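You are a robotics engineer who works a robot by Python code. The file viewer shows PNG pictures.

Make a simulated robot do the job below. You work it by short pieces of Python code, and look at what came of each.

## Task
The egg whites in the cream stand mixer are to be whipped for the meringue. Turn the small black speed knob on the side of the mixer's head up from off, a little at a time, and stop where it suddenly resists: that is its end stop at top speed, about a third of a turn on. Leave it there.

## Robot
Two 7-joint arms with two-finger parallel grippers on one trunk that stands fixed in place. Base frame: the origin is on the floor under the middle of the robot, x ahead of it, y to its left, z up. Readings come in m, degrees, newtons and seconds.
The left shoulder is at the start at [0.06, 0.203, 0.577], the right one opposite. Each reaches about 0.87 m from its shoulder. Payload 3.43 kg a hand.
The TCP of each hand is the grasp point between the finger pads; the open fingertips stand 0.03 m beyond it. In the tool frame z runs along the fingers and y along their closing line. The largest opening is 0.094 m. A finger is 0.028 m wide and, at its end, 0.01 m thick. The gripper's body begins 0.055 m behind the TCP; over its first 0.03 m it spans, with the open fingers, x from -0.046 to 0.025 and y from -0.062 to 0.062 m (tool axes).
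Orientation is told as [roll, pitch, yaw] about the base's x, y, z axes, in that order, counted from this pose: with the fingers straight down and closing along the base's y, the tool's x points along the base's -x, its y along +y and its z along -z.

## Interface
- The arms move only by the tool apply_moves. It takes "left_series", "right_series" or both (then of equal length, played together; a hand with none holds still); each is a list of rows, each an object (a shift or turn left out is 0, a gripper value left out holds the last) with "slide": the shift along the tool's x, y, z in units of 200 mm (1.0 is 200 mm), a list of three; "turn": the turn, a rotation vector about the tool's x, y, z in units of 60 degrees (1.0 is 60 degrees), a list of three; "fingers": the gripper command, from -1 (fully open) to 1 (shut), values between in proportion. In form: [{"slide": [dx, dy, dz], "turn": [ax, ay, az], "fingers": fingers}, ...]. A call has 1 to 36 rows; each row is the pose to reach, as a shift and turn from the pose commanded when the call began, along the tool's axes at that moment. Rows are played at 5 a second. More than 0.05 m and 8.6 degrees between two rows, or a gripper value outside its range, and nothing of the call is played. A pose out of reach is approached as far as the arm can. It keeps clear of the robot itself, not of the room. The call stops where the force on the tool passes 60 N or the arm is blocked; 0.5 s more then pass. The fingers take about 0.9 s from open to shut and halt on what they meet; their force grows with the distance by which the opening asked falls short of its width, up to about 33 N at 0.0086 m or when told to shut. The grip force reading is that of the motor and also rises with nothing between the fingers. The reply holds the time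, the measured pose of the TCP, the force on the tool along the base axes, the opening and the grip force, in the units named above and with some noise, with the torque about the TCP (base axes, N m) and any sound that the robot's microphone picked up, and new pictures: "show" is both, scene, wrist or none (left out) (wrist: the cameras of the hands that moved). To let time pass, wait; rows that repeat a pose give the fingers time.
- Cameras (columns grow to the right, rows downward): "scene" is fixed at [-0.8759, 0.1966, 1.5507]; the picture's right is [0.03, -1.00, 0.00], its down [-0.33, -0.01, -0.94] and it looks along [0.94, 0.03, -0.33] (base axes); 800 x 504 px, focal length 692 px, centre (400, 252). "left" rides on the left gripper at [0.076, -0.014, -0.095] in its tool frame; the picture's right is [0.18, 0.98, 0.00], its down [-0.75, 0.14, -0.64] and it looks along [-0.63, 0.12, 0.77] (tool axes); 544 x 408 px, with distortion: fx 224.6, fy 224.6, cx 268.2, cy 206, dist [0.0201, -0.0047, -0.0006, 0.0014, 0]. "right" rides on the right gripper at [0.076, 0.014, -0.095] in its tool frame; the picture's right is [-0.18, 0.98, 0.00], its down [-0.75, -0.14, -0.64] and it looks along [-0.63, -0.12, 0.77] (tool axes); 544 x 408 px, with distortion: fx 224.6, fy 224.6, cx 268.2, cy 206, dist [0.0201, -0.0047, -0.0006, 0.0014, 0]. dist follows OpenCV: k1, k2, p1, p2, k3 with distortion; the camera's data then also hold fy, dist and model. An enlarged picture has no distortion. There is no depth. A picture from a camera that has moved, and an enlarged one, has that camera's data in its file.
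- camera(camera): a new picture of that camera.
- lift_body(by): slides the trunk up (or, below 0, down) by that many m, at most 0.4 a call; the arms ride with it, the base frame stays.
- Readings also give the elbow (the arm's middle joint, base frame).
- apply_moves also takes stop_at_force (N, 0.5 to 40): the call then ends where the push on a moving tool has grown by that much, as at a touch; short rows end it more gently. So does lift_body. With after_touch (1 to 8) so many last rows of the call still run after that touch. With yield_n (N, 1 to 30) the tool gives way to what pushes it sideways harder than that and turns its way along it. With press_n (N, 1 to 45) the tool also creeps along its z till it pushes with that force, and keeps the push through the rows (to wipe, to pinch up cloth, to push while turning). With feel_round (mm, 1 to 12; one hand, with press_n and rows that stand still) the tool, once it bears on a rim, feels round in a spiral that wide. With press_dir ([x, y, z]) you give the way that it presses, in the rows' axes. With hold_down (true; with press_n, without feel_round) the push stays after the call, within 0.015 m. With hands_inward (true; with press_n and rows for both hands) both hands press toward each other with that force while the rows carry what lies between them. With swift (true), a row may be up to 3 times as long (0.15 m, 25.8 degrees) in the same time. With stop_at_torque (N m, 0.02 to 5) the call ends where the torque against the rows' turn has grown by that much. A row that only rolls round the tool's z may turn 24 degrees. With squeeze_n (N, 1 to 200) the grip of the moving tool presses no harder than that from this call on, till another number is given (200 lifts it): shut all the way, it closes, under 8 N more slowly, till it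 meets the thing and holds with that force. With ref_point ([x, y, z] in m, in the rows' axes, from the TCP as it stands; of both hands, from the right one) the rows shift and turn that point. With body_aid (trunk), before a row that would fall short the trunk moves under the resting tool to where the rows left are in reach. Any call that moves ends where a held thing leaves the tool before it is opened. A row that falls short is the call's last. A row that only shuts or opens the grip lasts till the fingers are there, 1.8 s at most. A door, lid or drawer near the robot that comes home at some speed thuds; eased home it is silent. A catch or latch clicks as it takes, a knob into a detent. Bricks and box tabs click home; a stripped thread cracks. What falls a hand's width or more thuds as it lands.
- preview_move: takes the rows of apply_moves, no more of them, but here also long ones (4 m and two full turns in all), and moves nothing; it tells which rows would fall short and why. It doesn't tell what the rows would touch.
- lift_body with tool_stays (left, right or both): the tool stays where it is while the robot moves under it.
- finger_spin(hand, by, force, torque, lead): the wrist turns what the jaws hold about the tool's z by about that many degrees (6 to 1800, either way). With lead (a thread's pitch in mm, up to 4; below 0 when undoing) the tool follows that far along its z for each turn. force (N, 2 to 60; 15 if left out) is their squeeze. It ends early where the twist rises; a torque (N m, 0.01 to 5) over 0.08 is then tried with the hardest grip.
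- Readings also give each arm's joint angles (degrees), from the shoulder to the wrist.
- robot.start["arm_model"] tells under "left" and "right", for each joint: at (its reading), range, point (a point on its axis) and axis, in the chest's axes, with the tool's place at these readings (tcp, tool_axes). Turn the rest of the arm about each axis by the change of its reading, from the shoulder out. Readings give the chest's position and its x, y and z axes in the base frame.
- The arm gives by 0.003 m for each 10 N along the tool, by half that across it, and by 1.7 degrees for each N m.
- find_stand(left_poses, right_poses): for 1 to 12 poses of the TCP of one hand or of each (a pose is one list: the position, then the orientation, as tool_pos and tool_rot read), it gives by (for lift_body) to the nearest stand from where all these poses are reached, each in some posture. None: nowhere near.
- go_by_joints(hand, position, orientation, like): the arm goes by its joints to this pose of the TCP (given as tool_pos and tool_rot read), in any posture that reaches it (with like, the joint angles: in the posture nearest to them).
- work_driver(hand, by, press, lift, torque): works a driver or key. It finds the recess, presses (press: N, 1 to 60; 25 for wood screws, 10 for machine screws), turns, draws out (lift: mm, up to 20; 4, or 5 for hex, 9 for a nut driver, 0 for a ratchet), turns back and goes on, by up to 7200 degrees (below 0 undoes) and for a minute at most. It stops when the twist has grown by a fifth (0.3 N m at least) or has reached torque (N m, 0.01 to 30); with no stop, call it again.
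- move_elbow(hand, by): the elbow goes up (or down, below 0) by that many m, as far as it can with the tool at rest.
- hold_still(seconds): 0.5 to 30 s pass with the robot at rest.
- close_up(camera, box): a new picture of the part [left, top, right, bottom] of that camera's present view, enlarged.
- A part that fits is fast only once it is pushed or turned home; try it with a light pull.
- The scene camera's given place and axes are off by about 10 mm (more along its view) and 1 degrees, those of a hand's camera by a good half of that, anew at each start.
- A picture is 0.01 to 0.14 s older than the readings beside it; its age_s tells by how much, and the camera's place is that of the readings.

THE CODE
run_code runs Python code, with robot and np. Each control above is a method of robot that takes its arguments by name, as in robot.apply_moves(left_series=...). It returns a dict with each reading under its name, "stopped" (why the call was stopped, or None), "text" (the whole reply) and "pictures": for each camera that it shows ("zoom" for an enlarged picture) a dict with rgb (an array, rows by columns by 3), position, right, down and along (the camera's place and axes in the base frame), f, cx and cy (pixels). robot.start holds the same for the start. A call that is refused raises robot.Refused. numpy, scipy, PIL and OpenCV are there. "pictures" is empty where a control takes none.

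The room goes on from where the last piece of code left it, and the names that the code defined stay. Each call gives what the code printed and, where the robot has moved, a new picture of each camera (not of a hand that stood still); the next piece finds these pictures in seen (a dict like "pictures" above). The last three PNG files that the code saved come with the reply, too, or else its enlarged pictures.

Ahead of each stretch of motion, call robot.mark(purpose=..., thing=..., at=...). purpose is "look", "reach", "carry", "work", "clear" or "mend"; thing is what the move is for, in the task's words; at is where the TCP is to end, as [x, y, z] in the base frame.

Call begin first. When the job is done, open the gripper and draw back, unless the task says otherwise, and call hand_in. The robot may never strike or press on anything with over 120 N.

Request:
begin()

```text
The code runs in /workdir/runs/start0.
clock: 0.0
left_tool_pos: [0.4244, 0.2033, 0.8559]
left_tool_rot: [0.1, 0.1, -0.1]
left_wrist_force: [-0.2, 0.1, -0.5]
left_ft_torque: [0.02, -0.03, -0.01]
left_grip_width: 0.0941
left_finger_force: 0.1
left_joint angles: [-22.8, 12.1, 2.5, 60.7, -20.5, 114.6, 17.9]
left_elbow: [0.1584, 0.2712, 0.8988]
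right_tool_pos: [0.4244, -0.2036, 0.8575]
right_tool_rot: [0.0, -0.1, 0.0]
right_wrist_force: [-0.1, 0.3, 0.0]
right_ft_torque: [-0.02, 0.02, 0.04]
right_grip_width: 0.0938
right_finger_force: 0.1
right_joint angles: [-45.4, 13.3, -28.5, 60.4, -14.0, 113.2, 12.2]
right_elbow: [0.1508, -0.2535, 0.9048]
trunk travel left (down, up): [-0.132, 0.118]
chest position: [0.0011, -0.0007, 0.5751]
chest axes: [[1.0, 0.0, -0.0019], [0.0, 1.0, -0.0001], [0.0019, 0.0001, 1.0]]
at 0 s; pictures: scene, right, left
```

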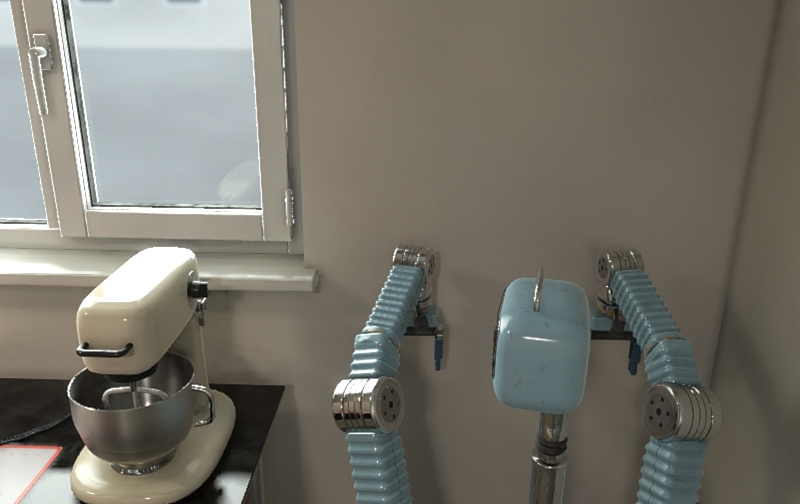

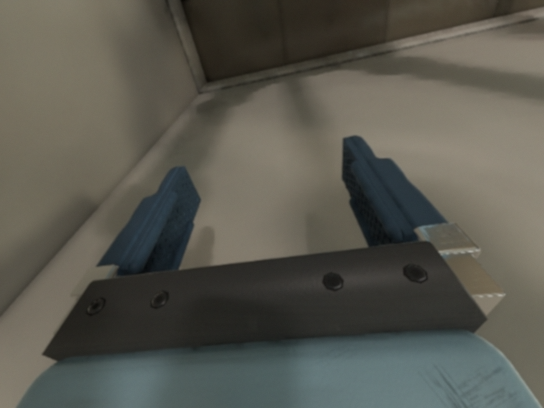

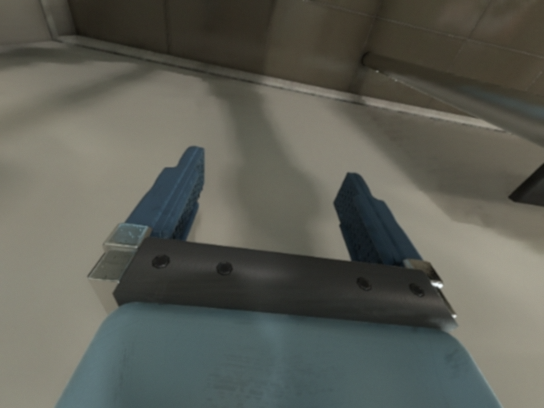

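```python
import json
print({k:v for k,v in robot.start.items() if k not in('pictures','text')})
for k,p in robot.start['pictures'].items():
    print(k,{a:b for a,b in p.items() if a!='rgb'})
r=robot.close_up(camera='scene',box=[160,250,240,335])
print({a:b for a,b in r['pictures']['zoom'].items() if a!='rgb'})
z1=r['pictures']['zoom']
r=robot.close_up(camera='scene',box=[30,220,330,504])
z2=r['pictures']['zoom']
```

```text
{'stopped': None, 'clock': 0.0, 'left_tool_pos': [0.4244, 0.2033, 0.8559], 'left_tool_rot': [0.1, 0.1, -0.1], 'left_wrist_force': [-0.2, 0.1, -0.5], 'left_ft_torque': [0.02, -0.03, -0.01], 'left_grip_width': 0.0941, 'left_finger_force': 0.1, 'left_joint angles': [-22.8, 12.1, 2.5, 60.7, -20.5, 114.6, 17.9], 'left_elbow': [0.1584, 0.2712, 0.8988], 'right_tool_pos': [0.4244, -0.2036, 0.8575], 'right_tool_rot': [0.0, -0.1, 0.0], 'right_wrist_force': [-0.1, 0.3, 0.0], 'right_ft_torque': [-0.02, 0.02, 0.04], 'right_grip_width': 0.0938, 'right_finger_force': 0.1, 'right_joint angles': [-45.4, 13.3, -28.5, 60.4, -14.0, 113.2, 12.2], 'right_elbow': [0.1508, -0.2535, 0.9048], 'trunk travel left (down, up)': [-0.132, 0.118], 'chest position': [0.0011, -0.0007, 0.5751], 'chest axes': [[1.0, 0.0, -0.0019], [0.0, 1.0, -0.0001], [0.0019, 0.0001, 1.0]], 'arm_model': {'left': {'at': [-22.84, 12.06, 2.48, 60.74, -20.53, 114.59, 17.89], 'range': [[-129.0, 129.0], [-84.0, 118.0], [-147.0, 147.0], [2.0, 147.0], [-164.0, 164.0], [-115.0, 115.0], [-172.0, 172.0]], 'point': [[0.0592, 0.1473, -0.1509], [0.0589, 0.2028, 0.0012], [0.0785, 0.2294, 0.0987], [0.1566, 0.2747, 0.3243], [0.2345, 0.2629, 0.3978], [0.4207, 0.2028, 0.488], [0.4209, 0.2028, 0.418]], 'axis': [[-0.0018, 0.3428, 0.9394], [0.3888, 0.8657, -0.3152], [-0.1907, -0.2591, -0.9469], [0.4274, 0.8464, -0.3177],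 [-0.8642, 0.2793, -0.4186], [0.3071, 0.9517, 0.0009], [-0.0029, 0.0, 1.0]], 'slides': [False, False, False, False, False, False, False], 'tcp': [0.4213, 0.2028, 0.283], 'tool_axes': [[-1.0, 0.0, -0.0029], [0.0, 1.0, 0.0], [0.0029, 0.0, -1.0]]}, 'right': {'at': [-45.36, 13.3, -28.5, 60.38, -14.03, 113.22, 12.19], 'range': [[-129.0, 129.0], [-84.0, 118.0], [-147.0, 147.0], [2.0, 147.0], [-164.0, 164.0], [-115.0, 115.0], [-172.0, 172.0]], 'point': [[0.0592, -0.1473, -0.1509], [0.0589, -0.2029, 0.0012], [0.0753, -0.2214, 0.1011], [0.148, -0.2528, 0.3308], [0.227, -0.2447, 0.4037], [0.4202, -0.2028, 0.4893], [0.4205, -0.2028, 0.4193]], 'axis': [[0.0018, 0.343, -0.9394], [-0.712, 0.6601, 0.2396], [0.1597, -0.1801, 0.9706], [-0.2994, 0.9281, 0.2215], [0.8967, 0.1944, 0.3977], [-0.2115, 0.9774, -0.0009], [0.0039, -0.0001, -1.0]], 'slides': [False, False, False, False, False, False, False], 'tcp': [0.421, -0.2028, 0.2843], 'tool_axes': [[-1.0, -0.0002, -0.0039], [-0.0002, 1.0, -0.0001], [0.0039, -0.0001, -1.0]]}}}
scene {'position': array([-0.8759,  0.1966,  1.5507]), 'right': array([ 0.0324, -0.9995,  0.    ]), 'down': array([-0.3318, -0.0108, -0.9433]), 'along': array([ 0.9428,  0.0306, -0.332 ]), 'f': 692.4, 'cx': 400.0, 'cy': 252.0, 'age_s': 0.072}
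right {'position': array([ 0.3479, -0.1887,  0.9517]), 'right': array([ 1.850e-01,  9.828e-01, -8.000e-04]), 'down': array([ 0.7532, -0.1413,  0.6423]), 'along': array([ 0.6311, -0.1195, -0.7664]), 'f': 224.6, 'cx': 268.2, 'cy': 206.0, 'fy': 224.6, 'dist': array([ 0.0201, -0.0047, -0.0006,  0.0014,  0.    ]), 'model': 'radial', 'age_s': 0.072}
left {'position': array([0.3496, 0.1888, 0.9507]), 'right': array([-1.852e-01,  9.827e-01,  6.000e-04]), 'down': array([0.7536, 0.1416, 0.642 ]), 'along': array([ 0.6308,  0.1193, -0.7667]), 'f': 224.6, 'cx': 268.2, 'cy': 206.0, 'fy': 224.6, 'dist': array([ 0.0201, -0.0047, -0.0006,  0.0014,  0.    ]), 'model': 'radial', 'age_s': 0.086}
{'position': array([-0.8759,  0.1966,  1.5507]), 'right': array([ 0.0324, -0.9995,  0.    ]), 'down': array([-0.3318, -0.0108, -0.9433]), 'along': array([ 0.9428,  0.0306, -0.332 ]), 'f': 4105.3, 'cx': 1585.9, 'cy': 11.9, 'age_s': 0.072}
at 0 s; pictures: 002_zoom.png, 003_zoom.png
```

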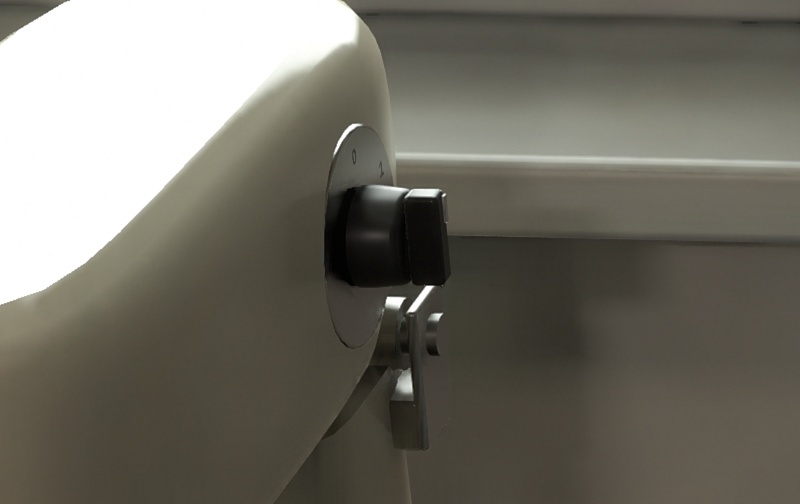

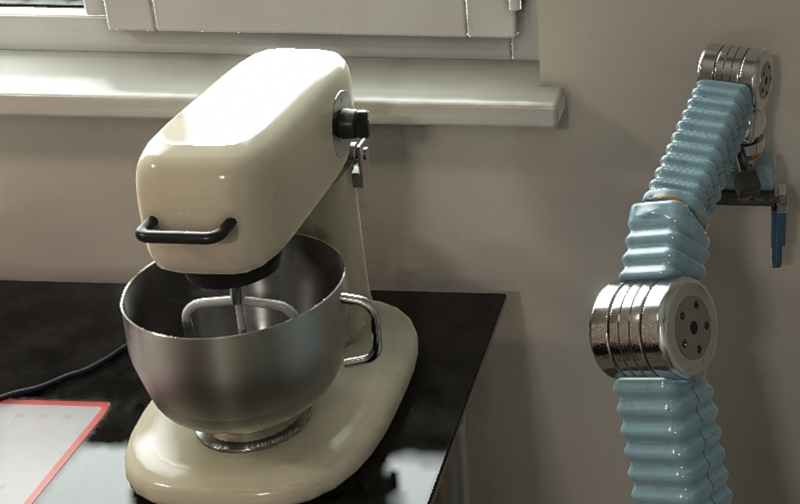

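```python
import cv2
from PIL import Image
from scipy.spatial.transform import Rotation as Rot
def ray(p,u,v):
    if 'dist' in p and p.get('dist') is not None:
        K=np.array([[p['f'],0,p['cx']],[0,p.get('fy',p['f']),p['cy']],[0,0,1.]])
        x,y=cv2.undistortPoints(np.array([[[u,v]]],float),K,np.array(p['dist'],float))[0,0]
    else:
        x,y=(u-p['cx'])/p['f'],(v-p['cy'])/p['f']
    d=np.array(p['along'])+x*np.array(p['right'])+y*np.array(p['down'])
    return np.array(p['position']),d/np.linalg.norm(d)
def onplane(p,u,v,ax,val):
    o,d=ray(p,u,v); return o+d*(val-o[ax])/d[ax]
def tri(*rs):
    A=np.zeros((3,3));b=np.zeros(3)
    for o,d in rs:
        M=np.eye(3)-np.outer(d,d);A+=M;b+=M@o
    X=np.linalg.solve(A,b)
    return X,[np.linalg.norm(np.cross(X-o,d)) for o,d in rs]
def proj(p,X):
    v=np.array(X)-p['position']; x=v@p['right']/(v@p['along']); y=v@p['down']/(v@p['along'])
    if 'dist' in p and p.get('dist') is not None:
        k1,k2,p1,p2,k3=p['dist']; r2=x*x+y*y; s=1+k1*r2+k2*r2*r2
        x,y=x*s+2*p1*x*y+p2*(r2+2*x*x), y*s+p1*(r2+2*y*y)+2*p2*x*y
    return np.array([p['cx']+p['f']*x,p['cy']+p['f']*y])
S=robot.start['pictures']['scene'];L=robot.start['pictures']['left'];R_=robot.start['pictures']['right']
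print('floor/wall',onplane(L,200,64,2,0),onplane(L,360,96,2,0),onplane(R_,300,63,2,0))
print('leg',onplane(L,365,60,2,0))
print('corner',tri(ray(S,285,386),ray(L,510,197)))
for z in (0.7,0.72,0.75,0.78):
    print(z,onplane(S,285,386,2,z),onplane(S,243,503,2,z),onplane(S,0,378,2,z))
for x in (0.25,0.3,0.35,0.4,0.45): print(onplane(S,201,290,0,x))
robot.close_up(camera='left',box=[400,90,544,240])
robot.close_up(camera='scene',box=[180,340,330,504])
```

```text
floor/wall [ 0.52400331 -0.02746554  0.        ] [0.51740678 0.58404116 0.        ] [ 0.49550908 -0.10177242  0.        ]
leg [ 4.04779377e-01  5.48609661e-01 -1.11022302e-16]
corner (array([0.45855214, 0.49053412, 0.75408347]), [np.float64(0.00980836706331183), np.float64(0.009808367063312047)])
0.7 [0.56774281 0.51818675 0.7       ] [0.15305605 0.51635306 0.7       ] [0.58293222 1.22023927 0.7       ]
0.72 [0.5338027  0.51062623 0.72      ] [0.12886524 0.50883565 0.72      ] [0.548635   1.19617345 0.72      ]
0.75 [0.48289252 0.49928545 0.75      ] [0.09257903 0.49755953 0.75      ] [0.49718917 1.16007474 0.75      ]
0.78 [0.43198235 0.48794467 0.78      ] [0.05629282 0.48628342 0.78      ] [0.44574334 1.12397602 0.78      ]
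[0.25       0.58687904 1.07861803]
[0.3        0.60421091 1.05765338]
[0.35       0.62154278 1.03668873]
[0.4        0.63887465 1.01572408]
[0.45       0.65620652 0.99475943]
at 0 s; pictures: 004_zoom.png, 005_zoom.png
```

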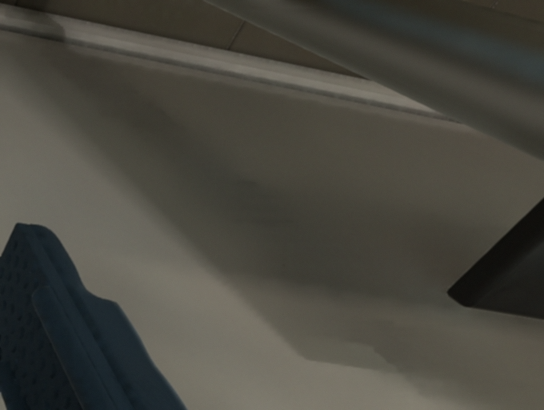

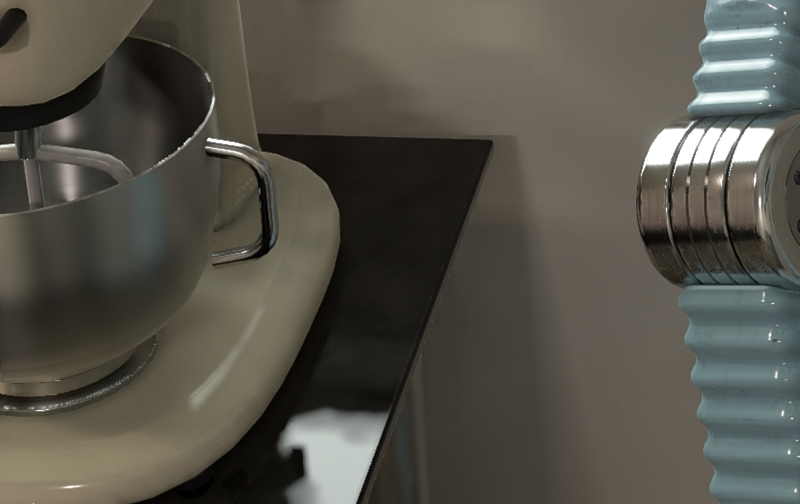

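```python
z3=robot.close_up(camera='scene',box=[230,225,350,305])['pictures']['zoom']
R0=np.array([[-1,0,0],[0,1,0],[0,0,-1.]])
def rpy2R(r): return Rot.from_euler('xyz',r,degrees=True).as_matrix()@R0
def R2rpy(R): return Rot.from_matrix(R@R0.T).as_euler('xyz',degrees=True)
def rows_from(p0,Ra,poses,fing=None):
    rows=[]
    for i,(p,R) in enumerate(poses):
        row={'slide':(Ra.T@(np.array(p)-p0)/0.2).tolist(),'turn':(Rot.from_matrix(Ra.T@R).as_rotvec(degrees=True)/60).tolist()}
        if fing is not None: row['fingers']=float(fing[i] if hasattr(fing,'__len__') else fing)
        rows.append(row)
    return rows
p0=np.array(robot.start['left_tool_pos']);Ra=rpy2R(robot.start['left_tool_rot'])
Rg=np.array([[0,0,-1],[-1,0,0],[0,1,0.]]).T
print(R2rpy(Rg),np.linalg.det(Rg))
def path(p0,Ra,p1,Rb,n,ctrl=None):
    rv=Rot.from_matrix(Ra.T@Rb).as_rotvec();out=[]
    for i in range(1,n+1):
        t=i/n; s=0.5*t+0.5*(3*t*t-2*t**3)
        p=p0+(p1-p0)*s if ctrl is None else (1-s)**2*p0+2*s*(1-s)*ctrl+s*s*p1
        out.append((p,Ra@Rot.from_rotvec(rv*s).as_matrix()))
    return out
p1=np.array([0.32,0.48,1.04])
P=path(p0,Ra,p1,Rg,20,ctrl=np.array([0.31,0.33,0.92]))
P2=P+[(np.array([0.34,0.59,1.04]),Rg)]+[(np.array([0.34,0.59,1.04]),Rg@Rot.from_euler('z',a,degrees=True).as_matrix()) for a in range(20,161,20)]
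r=robot.preview_move(left_series=rows_from(p0,Ra,P2));print(r)
```

```text
solution.py:74: UserWarning: Gimbal lock detected. Setting third angle to zero since it is not possible to uniquely determine all angles.
[ 90. -90.   0.] 1.0
{'stopped': None, 'text': 'every row is in reach', 'every row is in reach': '', 'pictures': {}}
at 0 s; pictures: scene, 006_zoom.png
```

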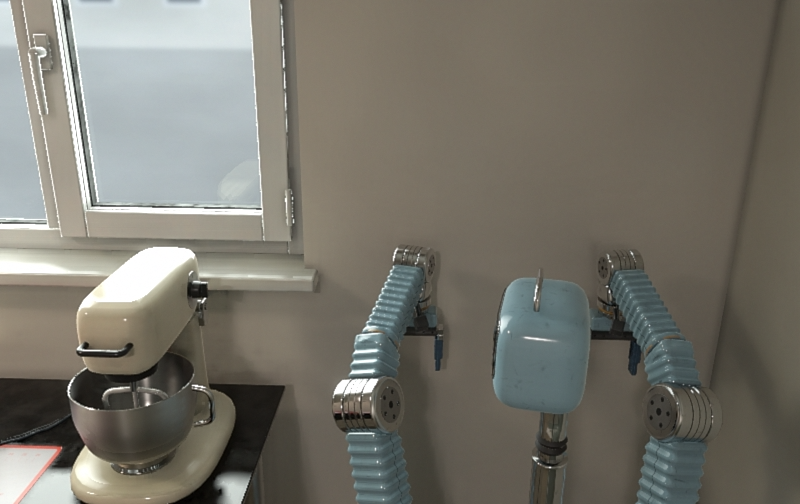

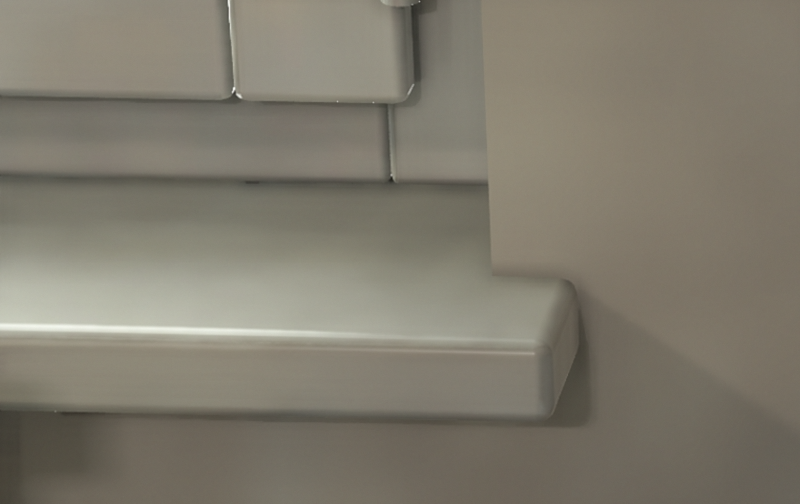

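```python
a=onplane(z3,492,273,0,0.51);print(a,onplane(z3,540,345,2,a[2]))
p1=np.array([0.33,0.48,1.04]);ctrl=np.array([0.34,0.36,0.90])
n=21;P=[];F=[]
for i in range(1,n+1):
    t=i/n; s=0.4*t+0.6*(3*t*t-2*t**3)
    P.append(((1-s)**2*p0+2*s*(1-s)*ctrl+s*s*p1, Rot.from_euler('x',90*s,degrees=True).as_matrix()@R0@Rot.from_euler('z',-90*s,degrees=True).as_matrix()))
    F.append(-1+1.1*s)
rows=rows_from(p0,Ra,P,F)
pv=robot.preview_move(left_series=rows);print(pv['text'])
if 'every row' in pv['text']:
    robot.mark(purpose='reach',thing='small black speed knob',at=p1.tolist())
    r1=robot.apply_moves(left_series=rows,show='both');print(r1['text'])
    L1=r1['pictures']['left'];S1=r1['pictures']['scene']
    print({a:b for a,b in L1.items() if a!='rgb'})
```

```text
[0.51       0.44690918 1.02307522] [0.44434446 0.42042409 1.02307522]
every row is in reach
clock: 5.5
left_tool_pos: [0.329, 0.4806, 1.0398]
left_tool_rot: [23.9, -89.7, 66.2]
left_wrist_force: [-0.5, -0.2, -0.1]
left_ft_torque: [0.01, 0.02, -0.03]
left_grip_width: 0.042
left_finger_force: 0.1
left_joint angles: [-109.0, 25.7, -125.4, 83.2, -83.2, 73.4, 73.4]
left_elbow: [0.0442, 0.1903, 0.9219]
right_tool_pos: [0.4244, -0.2035, 0.8576]
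right_tool_rot: [0.0, 0.0, 0.0]
right_wrist_force: [-1.0, -0.3, -0.5]
right_ft_torque: [0.01, 0.05, -0.03]
right_grip_width: 0.0938
right_finger_force: 0.1
right_joint angles: [-45.3, 13.4, -28.5, 60.2, -14.0, 113.3, 12.1]
right_elbow: [0.1494, -0.2523, 0.9043]
left joints allow a turn about the tool's z of: [240.0, -100.0]
trunk travel left (down, up): [-0.132, 0.118]
chest position: [0.0009, -0.0007, 0.5749]
chest axes: [[1.0, 0.0, -0.0016], [0.0, 1.0, -0.0001], [0.0016, 0.0001, 1.0]]
{'position': array([0.3437, 0.3854, 0.9646]), 'right': array([-0.9831, -0.0026, -0.1829]), 'down': array([-0.1391, -0.6391,  0.7565]), 'along': array([-0.1188,  0.7692,  0.6279]), 'f': 224.6, 'cx': 268.2, 'cy': 206.0, 'fy': 224.6, 'dist': array([ 0.0201, -0.0047, -0.0006,  0.0014,  0.    ]), 'model': 'radial', 'age_s': 0.077}
at 5 s; pictures: scene, left
```

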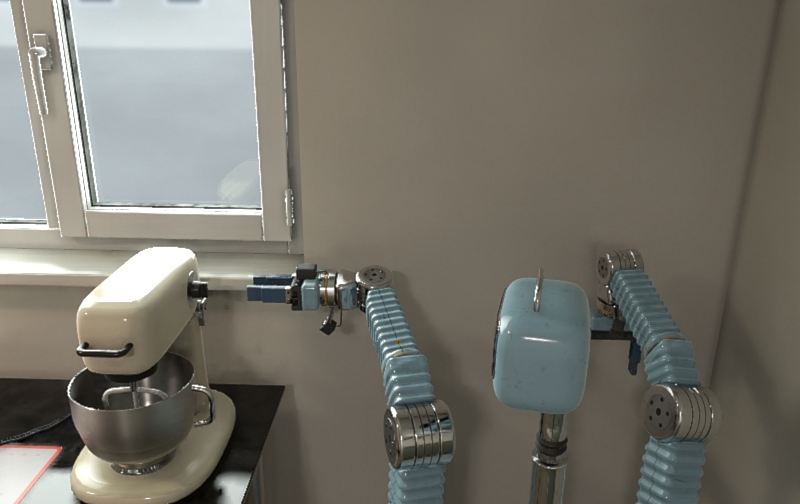

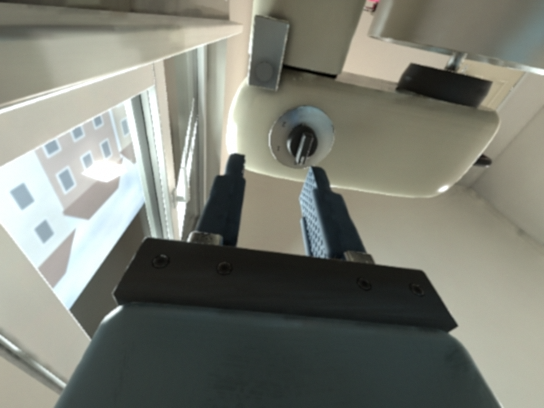

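```python
zl=robot.close_up(camera='left',box=[255,103,347,172])['pictures']['zoom']
zs=robot.close_up(camera='scene',box=[175,255,305,335])['pictures']['zoom']
zl2=robot.close_up(camera='left',box=[200,10,520,250])['pictures']['zoom']
print({a:b for a,b in zl.items() if a!='rgb'})
```

```text
{'position': array([0.3437, 0.3854, 0.9646]), 'right': array([-0.9831, -0.0026, -0.1829]), 'down': array([-0.1391, -0.6391,  0.7565]), 'along': array([-0.1188,  0.7692,  0.6279]), 'f': 1333.4, 'cx': 78.1, 'cy': 609.5, 'age_s': 0.077}
at 5 s; pictures: 012_zoom.png, 013_zoom.png, 014_zoom.png
```

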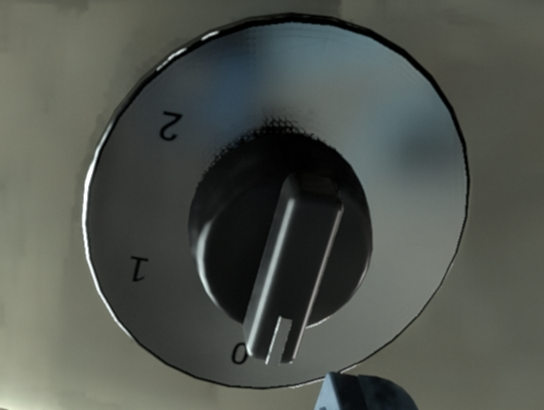

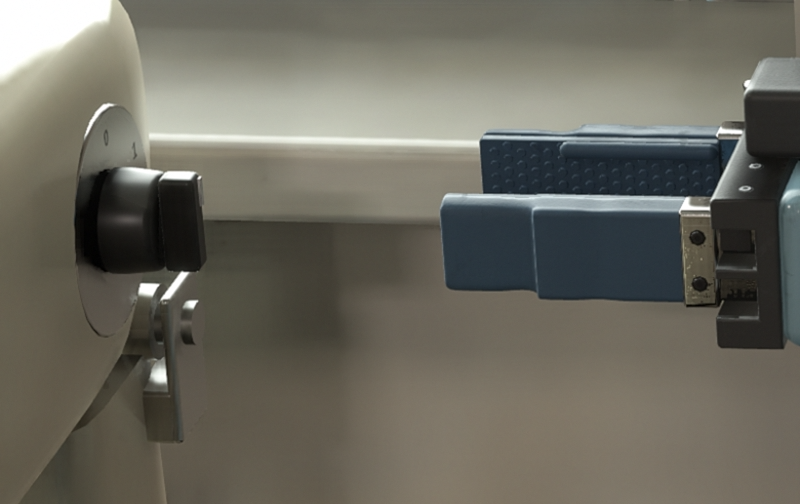

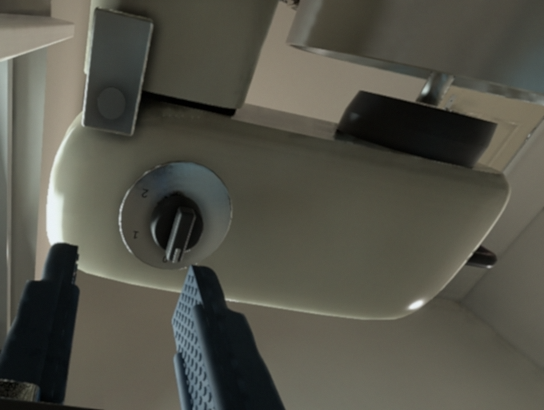

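```python
np.set_printoptions(precision=4,suppress=True)
print('0',tri(ray(zl,239,353),ray(z1,354,157)))
print('1',tri(ray(zl,138,269),ray(z1,381,169)))
print('ptr top',tri(ray(zl,272,363),ray(z1,444,194)))
print('ptr low',tri(ray(zl,285,319),ray(z1,446,222)))
print('bar bottom',tri(ray(zl,318,203),ray(z1,448,282)))
print('dial',tri(ray(zl,276,205),ray(z1,357,236)))
pc=np.array(r1['left_tool_pos']);Rc=rpy2R(r1['left_tool_rot']);print(Rc)
for sy in(-1,1):
  for sx in(-1,1):
    for w in (0.021,0.031):
      X=pc+Rc@np.array([sx*0.014,sy*w,0.03]);print(sy,sx,w,X,proj(zs,X),proj(zl2,X))
zf=robot.close_up(camera='left',box=[205,135,365,255])['pictures']['zoom']
im=np.ascontiguousarray((255*(zf['rgb']/255.)**0.6).astype(np.uint8));im=cv2.resize(im,None,fx=2,fy=2,interpolation=cv2.INTER_CUBIC)
for sy in(-1,1):
  for sx in(-1,1):
    for w in (0.021,0.031):
      X=pc+Rc@np.array([sx*0.014,sy*w,0.03]);cv2.circle(im,tuple((proj(zf,X)*2).round().astype(int).tolist()),3,(255,0,0),-1)
Image.fromarray(im).save('f.png')
```

```text
0 (array([0.2902, 0.6156, 1.0859]), [np.float64(0.0024241545046927242), np.float64(0.0024241545046926358)])
1 (array([0.3133, 0.6158, 1.0726]), [np.float64(0.0026169899945438823), np.float64(0.0026169899945434226)])
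ptr top (array([0.2905, 0.589 , 1.0734]), [np.float64(0.00282956188920493), np.float64(0.0028295618892046574)])
ptr low (array([0.2906, 0.589 , 1.0644]), [np.float64(0.00239475949816473), np.float64(0.0023947594981647024)])
bar bottom (array([0.2908, 0.5901, 1.0442]), [np.float64(0.002279521120415578), np.float64(0.0022795211204154012)])
dial (array([0.2914, 0.618 , 1.0577]), [np.float64(0.0035837728176416205), np.float64(0.003583772817641342)])
[[-0.0021 -1.     -0.0018]
 [-0.0048 -0.0017  1.    ]
 [-1.      0.0021 -0.0048]]
-1 -1 0.021 [0.35   0.5107 1.0536] [506.3674 175.5993] [ 59.8078 298.7502]
-1 -1 0.031 [0.36   0.5107 1.0536] [513.5271 163.7857] [ 33.9983 294.8167]
-1 1 0.021 [0.3499 0.5106 1.0256] [512.8426 258.3719] [ 67.1162 233.0512]
-1 1 0.031 [0.3599 0.5106 1.0256] [519.908  246.0603] [ 37.933  228.0052]
1 -1 0.021 [0.308  0.5106 1.0537] [475.1532 227.1023] [163.9297 314.6189]
1 -1 0.031 [0.298  0.5106 1.0537] [467.4367 239.8345] [187.7496 318.2492]
1 1 0.021 [0.3079 0.5105 1.0257] [482.0475 312.0323] [184.2322 253.3012]
1 1 0.031 [0.2979 0.5105 1.0257] [474.4366 325.2943] [210.8869 257.91  ]
at 5 s; pictures: f.png
```

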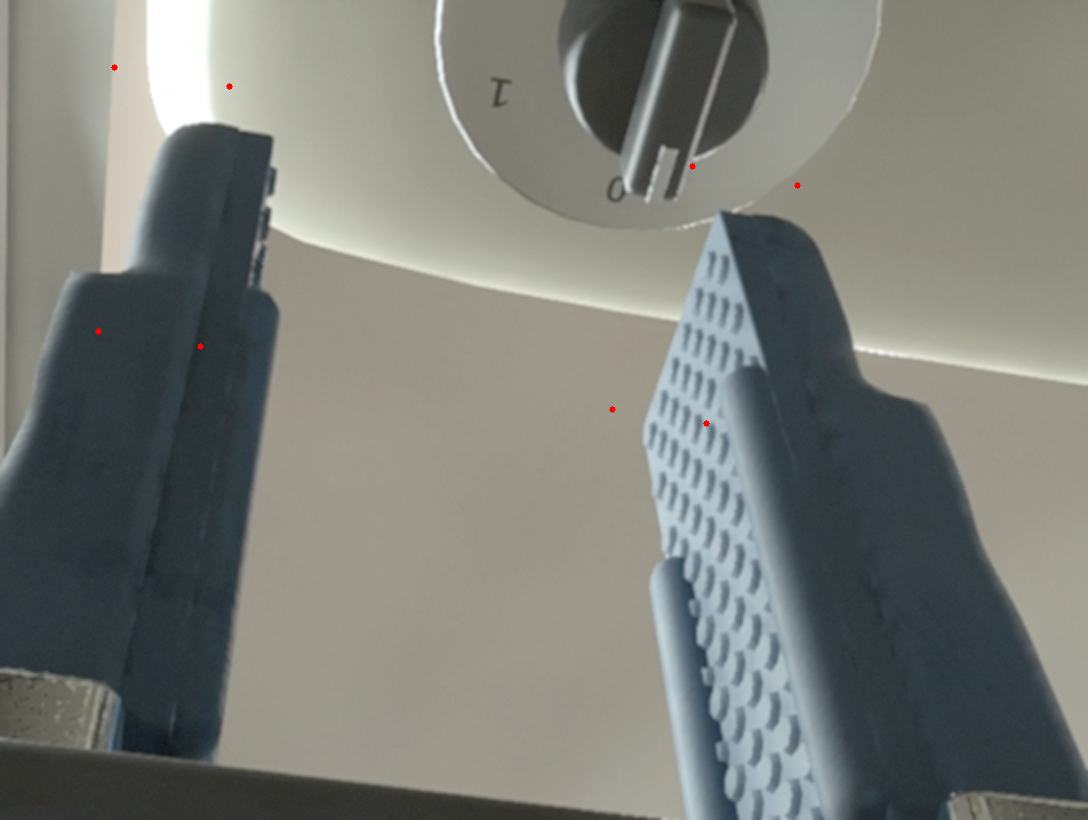

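```python
im=(255*(L['rgb'][130:230,170:390]/255.)**0.6).astype(np.uint8)
Image.fromarray(cv2.resize(im,None,fx=6,fy=6,interpolation=cv2.INTER_CUBIC)).save('a.png')
im=(255*(zs['rgb'][80:350,60:560]/255.)**0.6).astype(np.uint8)
Image.fromarray(cv2.resize(im,None,fx=3,fy=3,interpolation=cv2.INTER_CUBIC)).save('b.png')
im=(255*(zl['rgb']/255.)**0.5).astype(np.uint8)
Image.fromarray(cv2.resize(im,None,fx=2,fy=2,interpolation=cv2.INTER_CUBIC)).save('c.png')
```

```text
at 5 s; pictures: a.png, b.png, c.png
```

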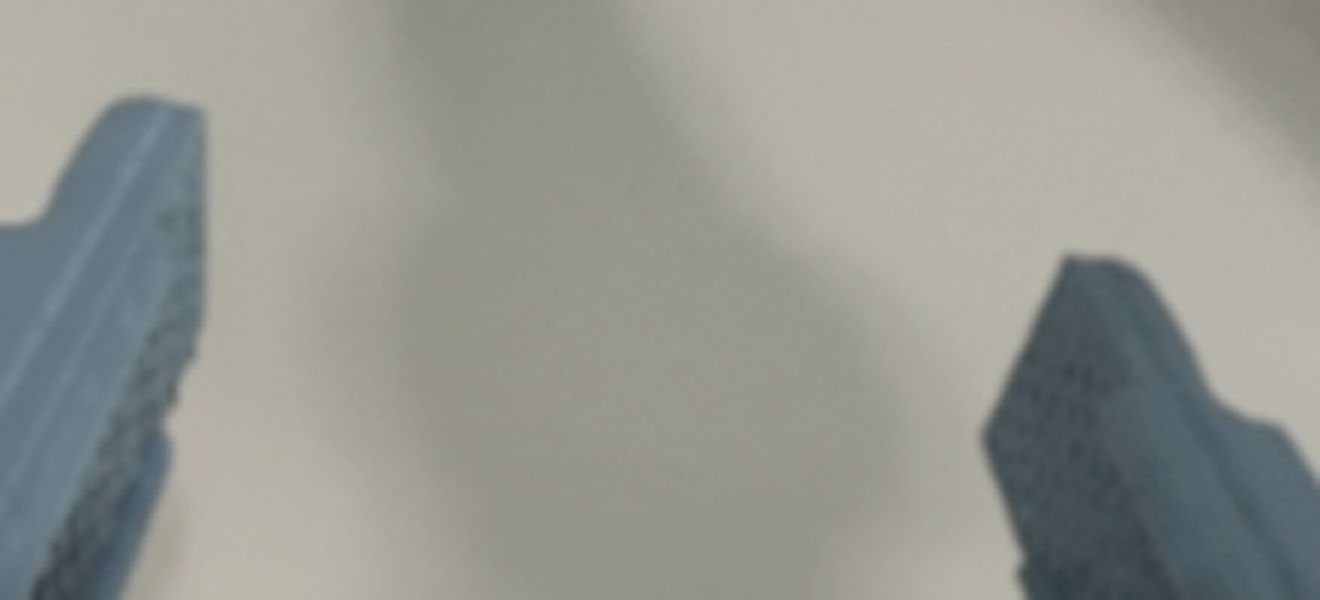

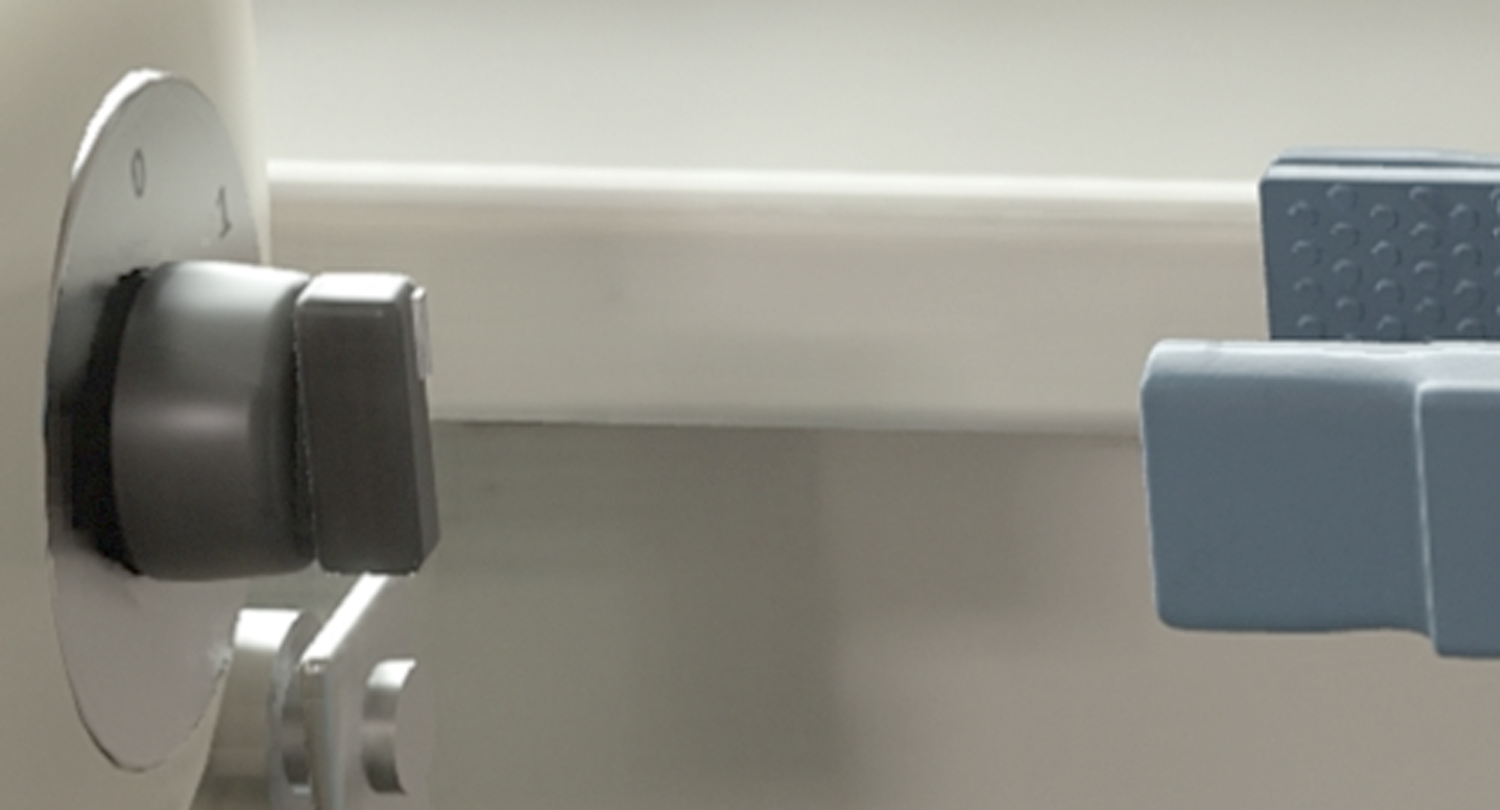

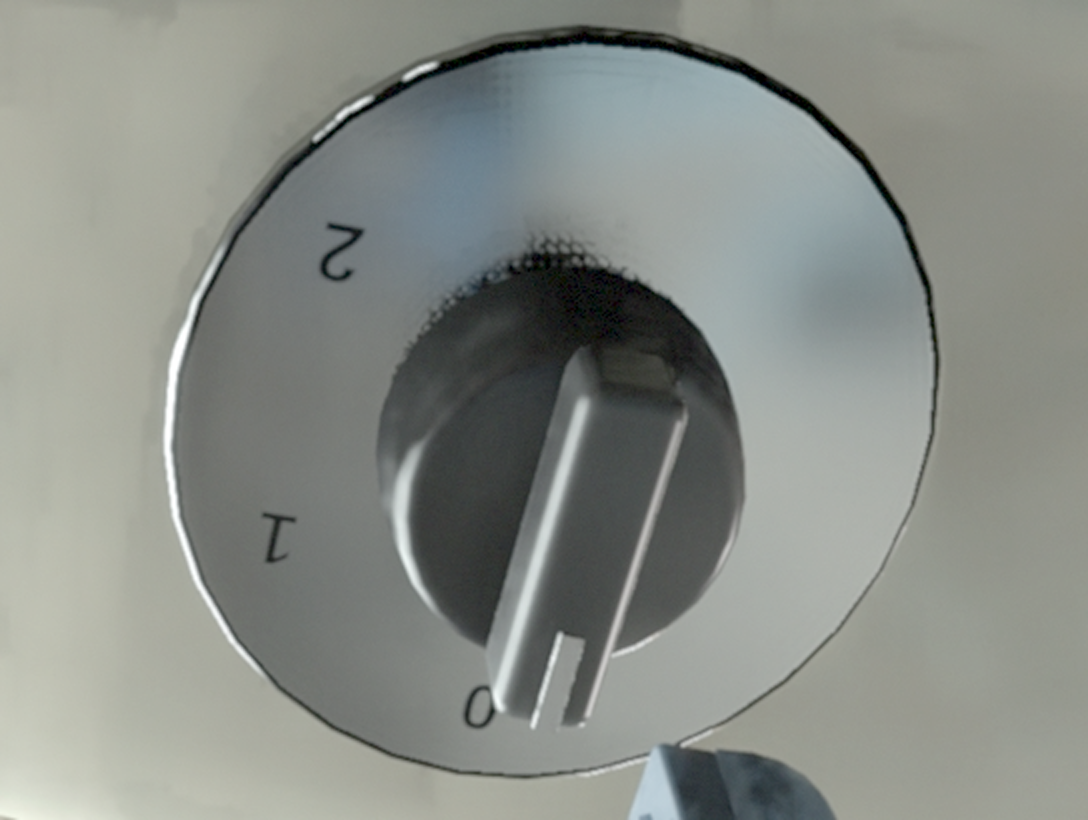

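```python
from scipy.optimize import least_squares
def adj(p,dp,dr):
    # offsets in the camera's own axes
    M=np.array([p['right'],p['down'],p['along']]).T
    M2=M@Rot.from_rotvec(dr,degrees=True).as_matrix()
    q={k:v for k,v in p.items()};q['position']=p['position']+M@dp;q['right'],q['down'],q['along']=M2.T
    return q
A_=lambda u,v:(170+u/6,130+v/6)
B_=lambda u,v:(60+u/3,80+v/3)
H_=lambda u,v:(u/2,v/2)
# finger obs: cam, kind, pose, halfopen, sx, sy, pix, sigma
FO=[(L,'h',(p0,Ra),0.047,1,-1,A_(205,108),0.5),(L,'h',(p0,Ra),0.047,1,1,A_(1065,253),0.5),(L,'h',(p0,Ra),0.047,-1,1,A_(980,438),0.6),
(zf,'h',(pc,Rc),0.021,1,-1,H_(273,136),1.5),(zf,'h',(pc,Rc),0.021,1,1,H_(721,211),1.5),(zf,'h',(pc,Rc),0.021,-1,1,H_(643,438),2),
(zs,'s',(pc,Rc),0.021,-1,-1,B_(1259,180),1.5),(zs,'s',(pc,Rc),0.021,-1,1,B_(1160,338),2)]
KO=[(zl,'h','d0',H_(479,707),1.5),(zl,'h','d1',H_(277,538),2),(zl,'h','d2',H_(341,252),2),(zl,'h','ptop',H_(546,729),1.5),(zl,'h','plow',H_(571,636),1.5),(zl,'h','bbot',H_(636,402),3),
(zs,'s','d0',B_(139,172),1),(zs,'s','d1',B_(223,210),1.5),(zs,'s','ptop',B_(421,288),1),(zs,'s','plow',B_(428,376),1),(zs,'s','bbot',B_(431,556),2)]
CO=[(zl,'h',[H_(*q) for q in[(590,42),(750,80),(868,180),(934,360),(910,510),(835,633),(720,725),(520,775),(370,745),(270,678),(200,563),(176,440),(198,310),(290,175),(440,72)]],1.5),
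(zs,'s',[B_(*q) for q in[(165,76),(215,110),(250,200),(110,125),(72,230),(56,400),(62,620),(95,735),(135,770),(190,735),(222,660)]],1.5)]
def model(x):
    c=x[12:15];yaw=np.radians(x[15]);ax=np.array([-np.sin(yaw),np.cos(yaw),0]);ex=np.array([np.cos(yaw),np.sin(yaw),0]);ez=np.array([0,0,1.])
    rd,rg,h,bl,pl,da=x[16:22]
    dg=lambda a:c+rg*(np.cos(np.radians(a))*ez+np.sin(np.radians(a))*ex)
    return dict(c=c,ax=ax,ex=ex,d0=dg(0),d1=dg(da),d2=dg(2*da),ptop=c-ax*h+ez*bl,plow=c-ax*h+ez*pl,bbot=c-ax*(h-0.0004)-ez*bl,top=c-ax*h)
def cam(x,p,k): return adj(p,x[0:3],x[3:6]) if k=='h' else adj(p,x[6:9],x[9:12])
def res(x):
    m=model(x);o=[x[0:3]/0.004,x[3:6]/0.45,x[6:9]/np.array([0.008,0.008,0.015]),x[9:12]/0.7,[(x[22]-0.0135)/0.001,x[23]/0.0005]]
    for p,k,(pp,RR),w,sx,sy,px,s in FO:
        o.append((proj(cam(x,p,k),pp+RR@np.array([sx*x[22],sy*(w+x[23]),0.03]))-px)/s)
    for p,k,nm,px,s in KO: o.append((proj(cam(x,p,k),m[nm])-px)/s)
    th=np.linspace(0,2*np.pi,361)
    for p,k,pts,s in CO:
        q=cam(x,p,k);X=m['c']+x[16]*(np.outer(np.cos(th),[0,0,1])+np.outer(np.sin(th),m['ex']))
        U=proj(q,X).T
        for pt in pts:
            i=np.argmin(np.linalg.norm(U[:-1]-pt,axis=1));t=U[i+1]-U[i];t/=np.linalg.norm(t);d=np.array(pt)-U[i];o.append([(t[0]*d[1]-t[1]*d[0])/s])
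    return np.concatenate(o)
x0=np.r_[np.zeros(12),0.291,0.617,1.058,0,0.034,0.027,0.027,0.014,0.005,60,0.0135,0]
def solve(x0):
    sc=np.r_[[.001]*3,[.2]*3,[.001]*3,[.2]*3,[.001]*3,1,[.001]*5,1,.001,.001]
    f=least_squares(res,x0,x_scale=sc);sd=np.sqrt(np.diag(np.linalg.inv(f.jac.T@f.jac)))
    print(f.x,'\n',sd,'\n',f.cost,np.round(f.fun,1));print(model(f.x));return f.x
xs=solve(x0)
```

```text
[-0.0033 -0.0005 -0.0104  0.6982 -0.2175  0.292  -0.0042  0.0039  0.0167
 -0.181   0.3508 -0.7543  0.2954  0.6078  1.0472  0.2566  0.034   0.0264
  0.027   0.0144  0.0055 60.1948  0.0139  0.0008] 
 [0.0009 0.0008 0.0011 0.2793 0.3203 0.2011 0.0064 0.0065 0.0107 0.2865
 0.275  0.2669 0.0006 0.0009 0.0005 0.3467 0.0002 0.0003 0.0003 0.0002
 0.0002 0.3626 0.0002 0.0003] 
 24.434742873970887 [-0.8 -0.1 -2.6  1.6 -0.5  0.6 -0.5  0.5  1.1 -0.3  0.5 -1.1  0.4  1.5
 -0.4 -1.   0.7 -1.4 -0.7  0.2  0.7  1.5 -0.7  0.8  0.1 -0.7  0.4 -0.2
  0.1  0.2 -0.1 -1.3 -0.9 -0.6 -0.8 -0.3 -1.   0.4  0.3 -0.2  0.7  0.6
 -0.5 -0.1 -0.8  0.2 -0.5  0.9 -0.4 -0.3  1.2  0.7 -1.  -0.   1.2  0.8
  0.4  0.1 -0.2  0.4 -0.  -0.3  1.1  0.3 -0.9  0.4 -0.6 -0.3  0.3 -0.1
 -0.7 -0.5  1.4  0.2 -1.2 -1.6 -0.3  0.8]
{'c': array([0.2954, 0.6078, 1.0472]), 'ax': array([-0.0045,  1.    ,  0.    ]), 'ex': array([1.    , 0.0045, 0.    ]), 'd0': array([0.2954, 0.6078, 1.0736]), 'd1': array([0.3183, 0.6079, 1.0603]), 'd2': array([0.3182, 0.6079, 1.0338]), 'ptop': array([0.2956, 0.5808, 1.0616]), 'plow': array([0.2956, 0.5808, 1.0526]), 'bbot': array([0.2956, 0.5812, 1.0327]), 'top': array([0.2956, 0.5808, 1.0472])}
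at 5 s; pictures: none, as the robot has not moved
```

```python
pcmd=p1.copy();Rcmd=Rg.copy()
p2=np.array([0.2958,0.543,1.0473])
P=path(pcmd,Rcmd,p2,Rg,6,ctrl=np.array([0.298,0.505,1.047]))
robot.mark(purpose='reach',thing='small black speed knob',at=[0.2956,0.560,1.0472])
r2=robot.apply_moves(left_series=rows_from(pcmd,Rcmd,P),show='both');print(r2['text'][:330]);pcmd=p2.copy()
zl3=robot.close_up(camera='left',box=[180,110,380,260])['pictures']['zoom']
zs3=robot.close_up(camera='scene',box=[175,255,305,335])['pictures']['zoom']
def overlay(p,k,x,r,name,crop=None,s=2):
    q=cam(x,p,k);m=model(x)
    im=cv2.resize((255*(p['rgb']/255.)**0.55).astype(np.uint8),None,fx=s,fy=s,interpolation=cv2.INTER_CUBIC)
    dot=lambda X,c:cv2.circle(im,tuple((proj(q,X)*s).round().astype(int).tolist()),2,c,-1)
    for nm in('d0','d1','d2','ptop','plow','bbot','top'):dot(m[nm],(255,0,0))
    for t in np.radians(np.arange(0,360,15)):dot(m['c']+x[16]*(np.cos(t)*np.array([0,0,1])+np.sin(t)*m['ex']),(255,0,0))
    pp=np.array(r['left_tool_pos']);RR=rpy2R(r['left_tool_rot'])
    for sx in(-1,1):
        for sy in(-1,1):dot(pp+RR@np.array([sx*x[22],sy*(r['left_grip_width']/2+x[23]),0.03]),(0,255,0))
    if crop: im=im[crop[1]*s:crop[3]*s,crop[0]*s:crop[2]*s]
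    Image.fromarray(im).save(name)
overlay(zl3,'h',xs,r2,'a.png');overlay(zs3,'s',xs,r2,'b.png',(60,80,560,350),3)
```

```text
clock: 7.0
left_tool_pos: [0.2942, 0.5436, 1.0474]
left_tool_rot: [22.1, -89.7, 68.1]
left_wrist_force: [0.2, 0.0, 0.7]
left_ft_torque: [0.04, 0.0, -0.01]
left_grip_width: 0.042
left_finger_force: 0.0
left_joint angles: [-106.8, 27.4, -137.6, 82.6, -78.0, 59.9, 69.7]
left_elbow: [0.0458, 0.184, 0.9218]
right_tool_pos: [0.4244, -
at 7 s; pictures: scene, left, a.png, b.png
```

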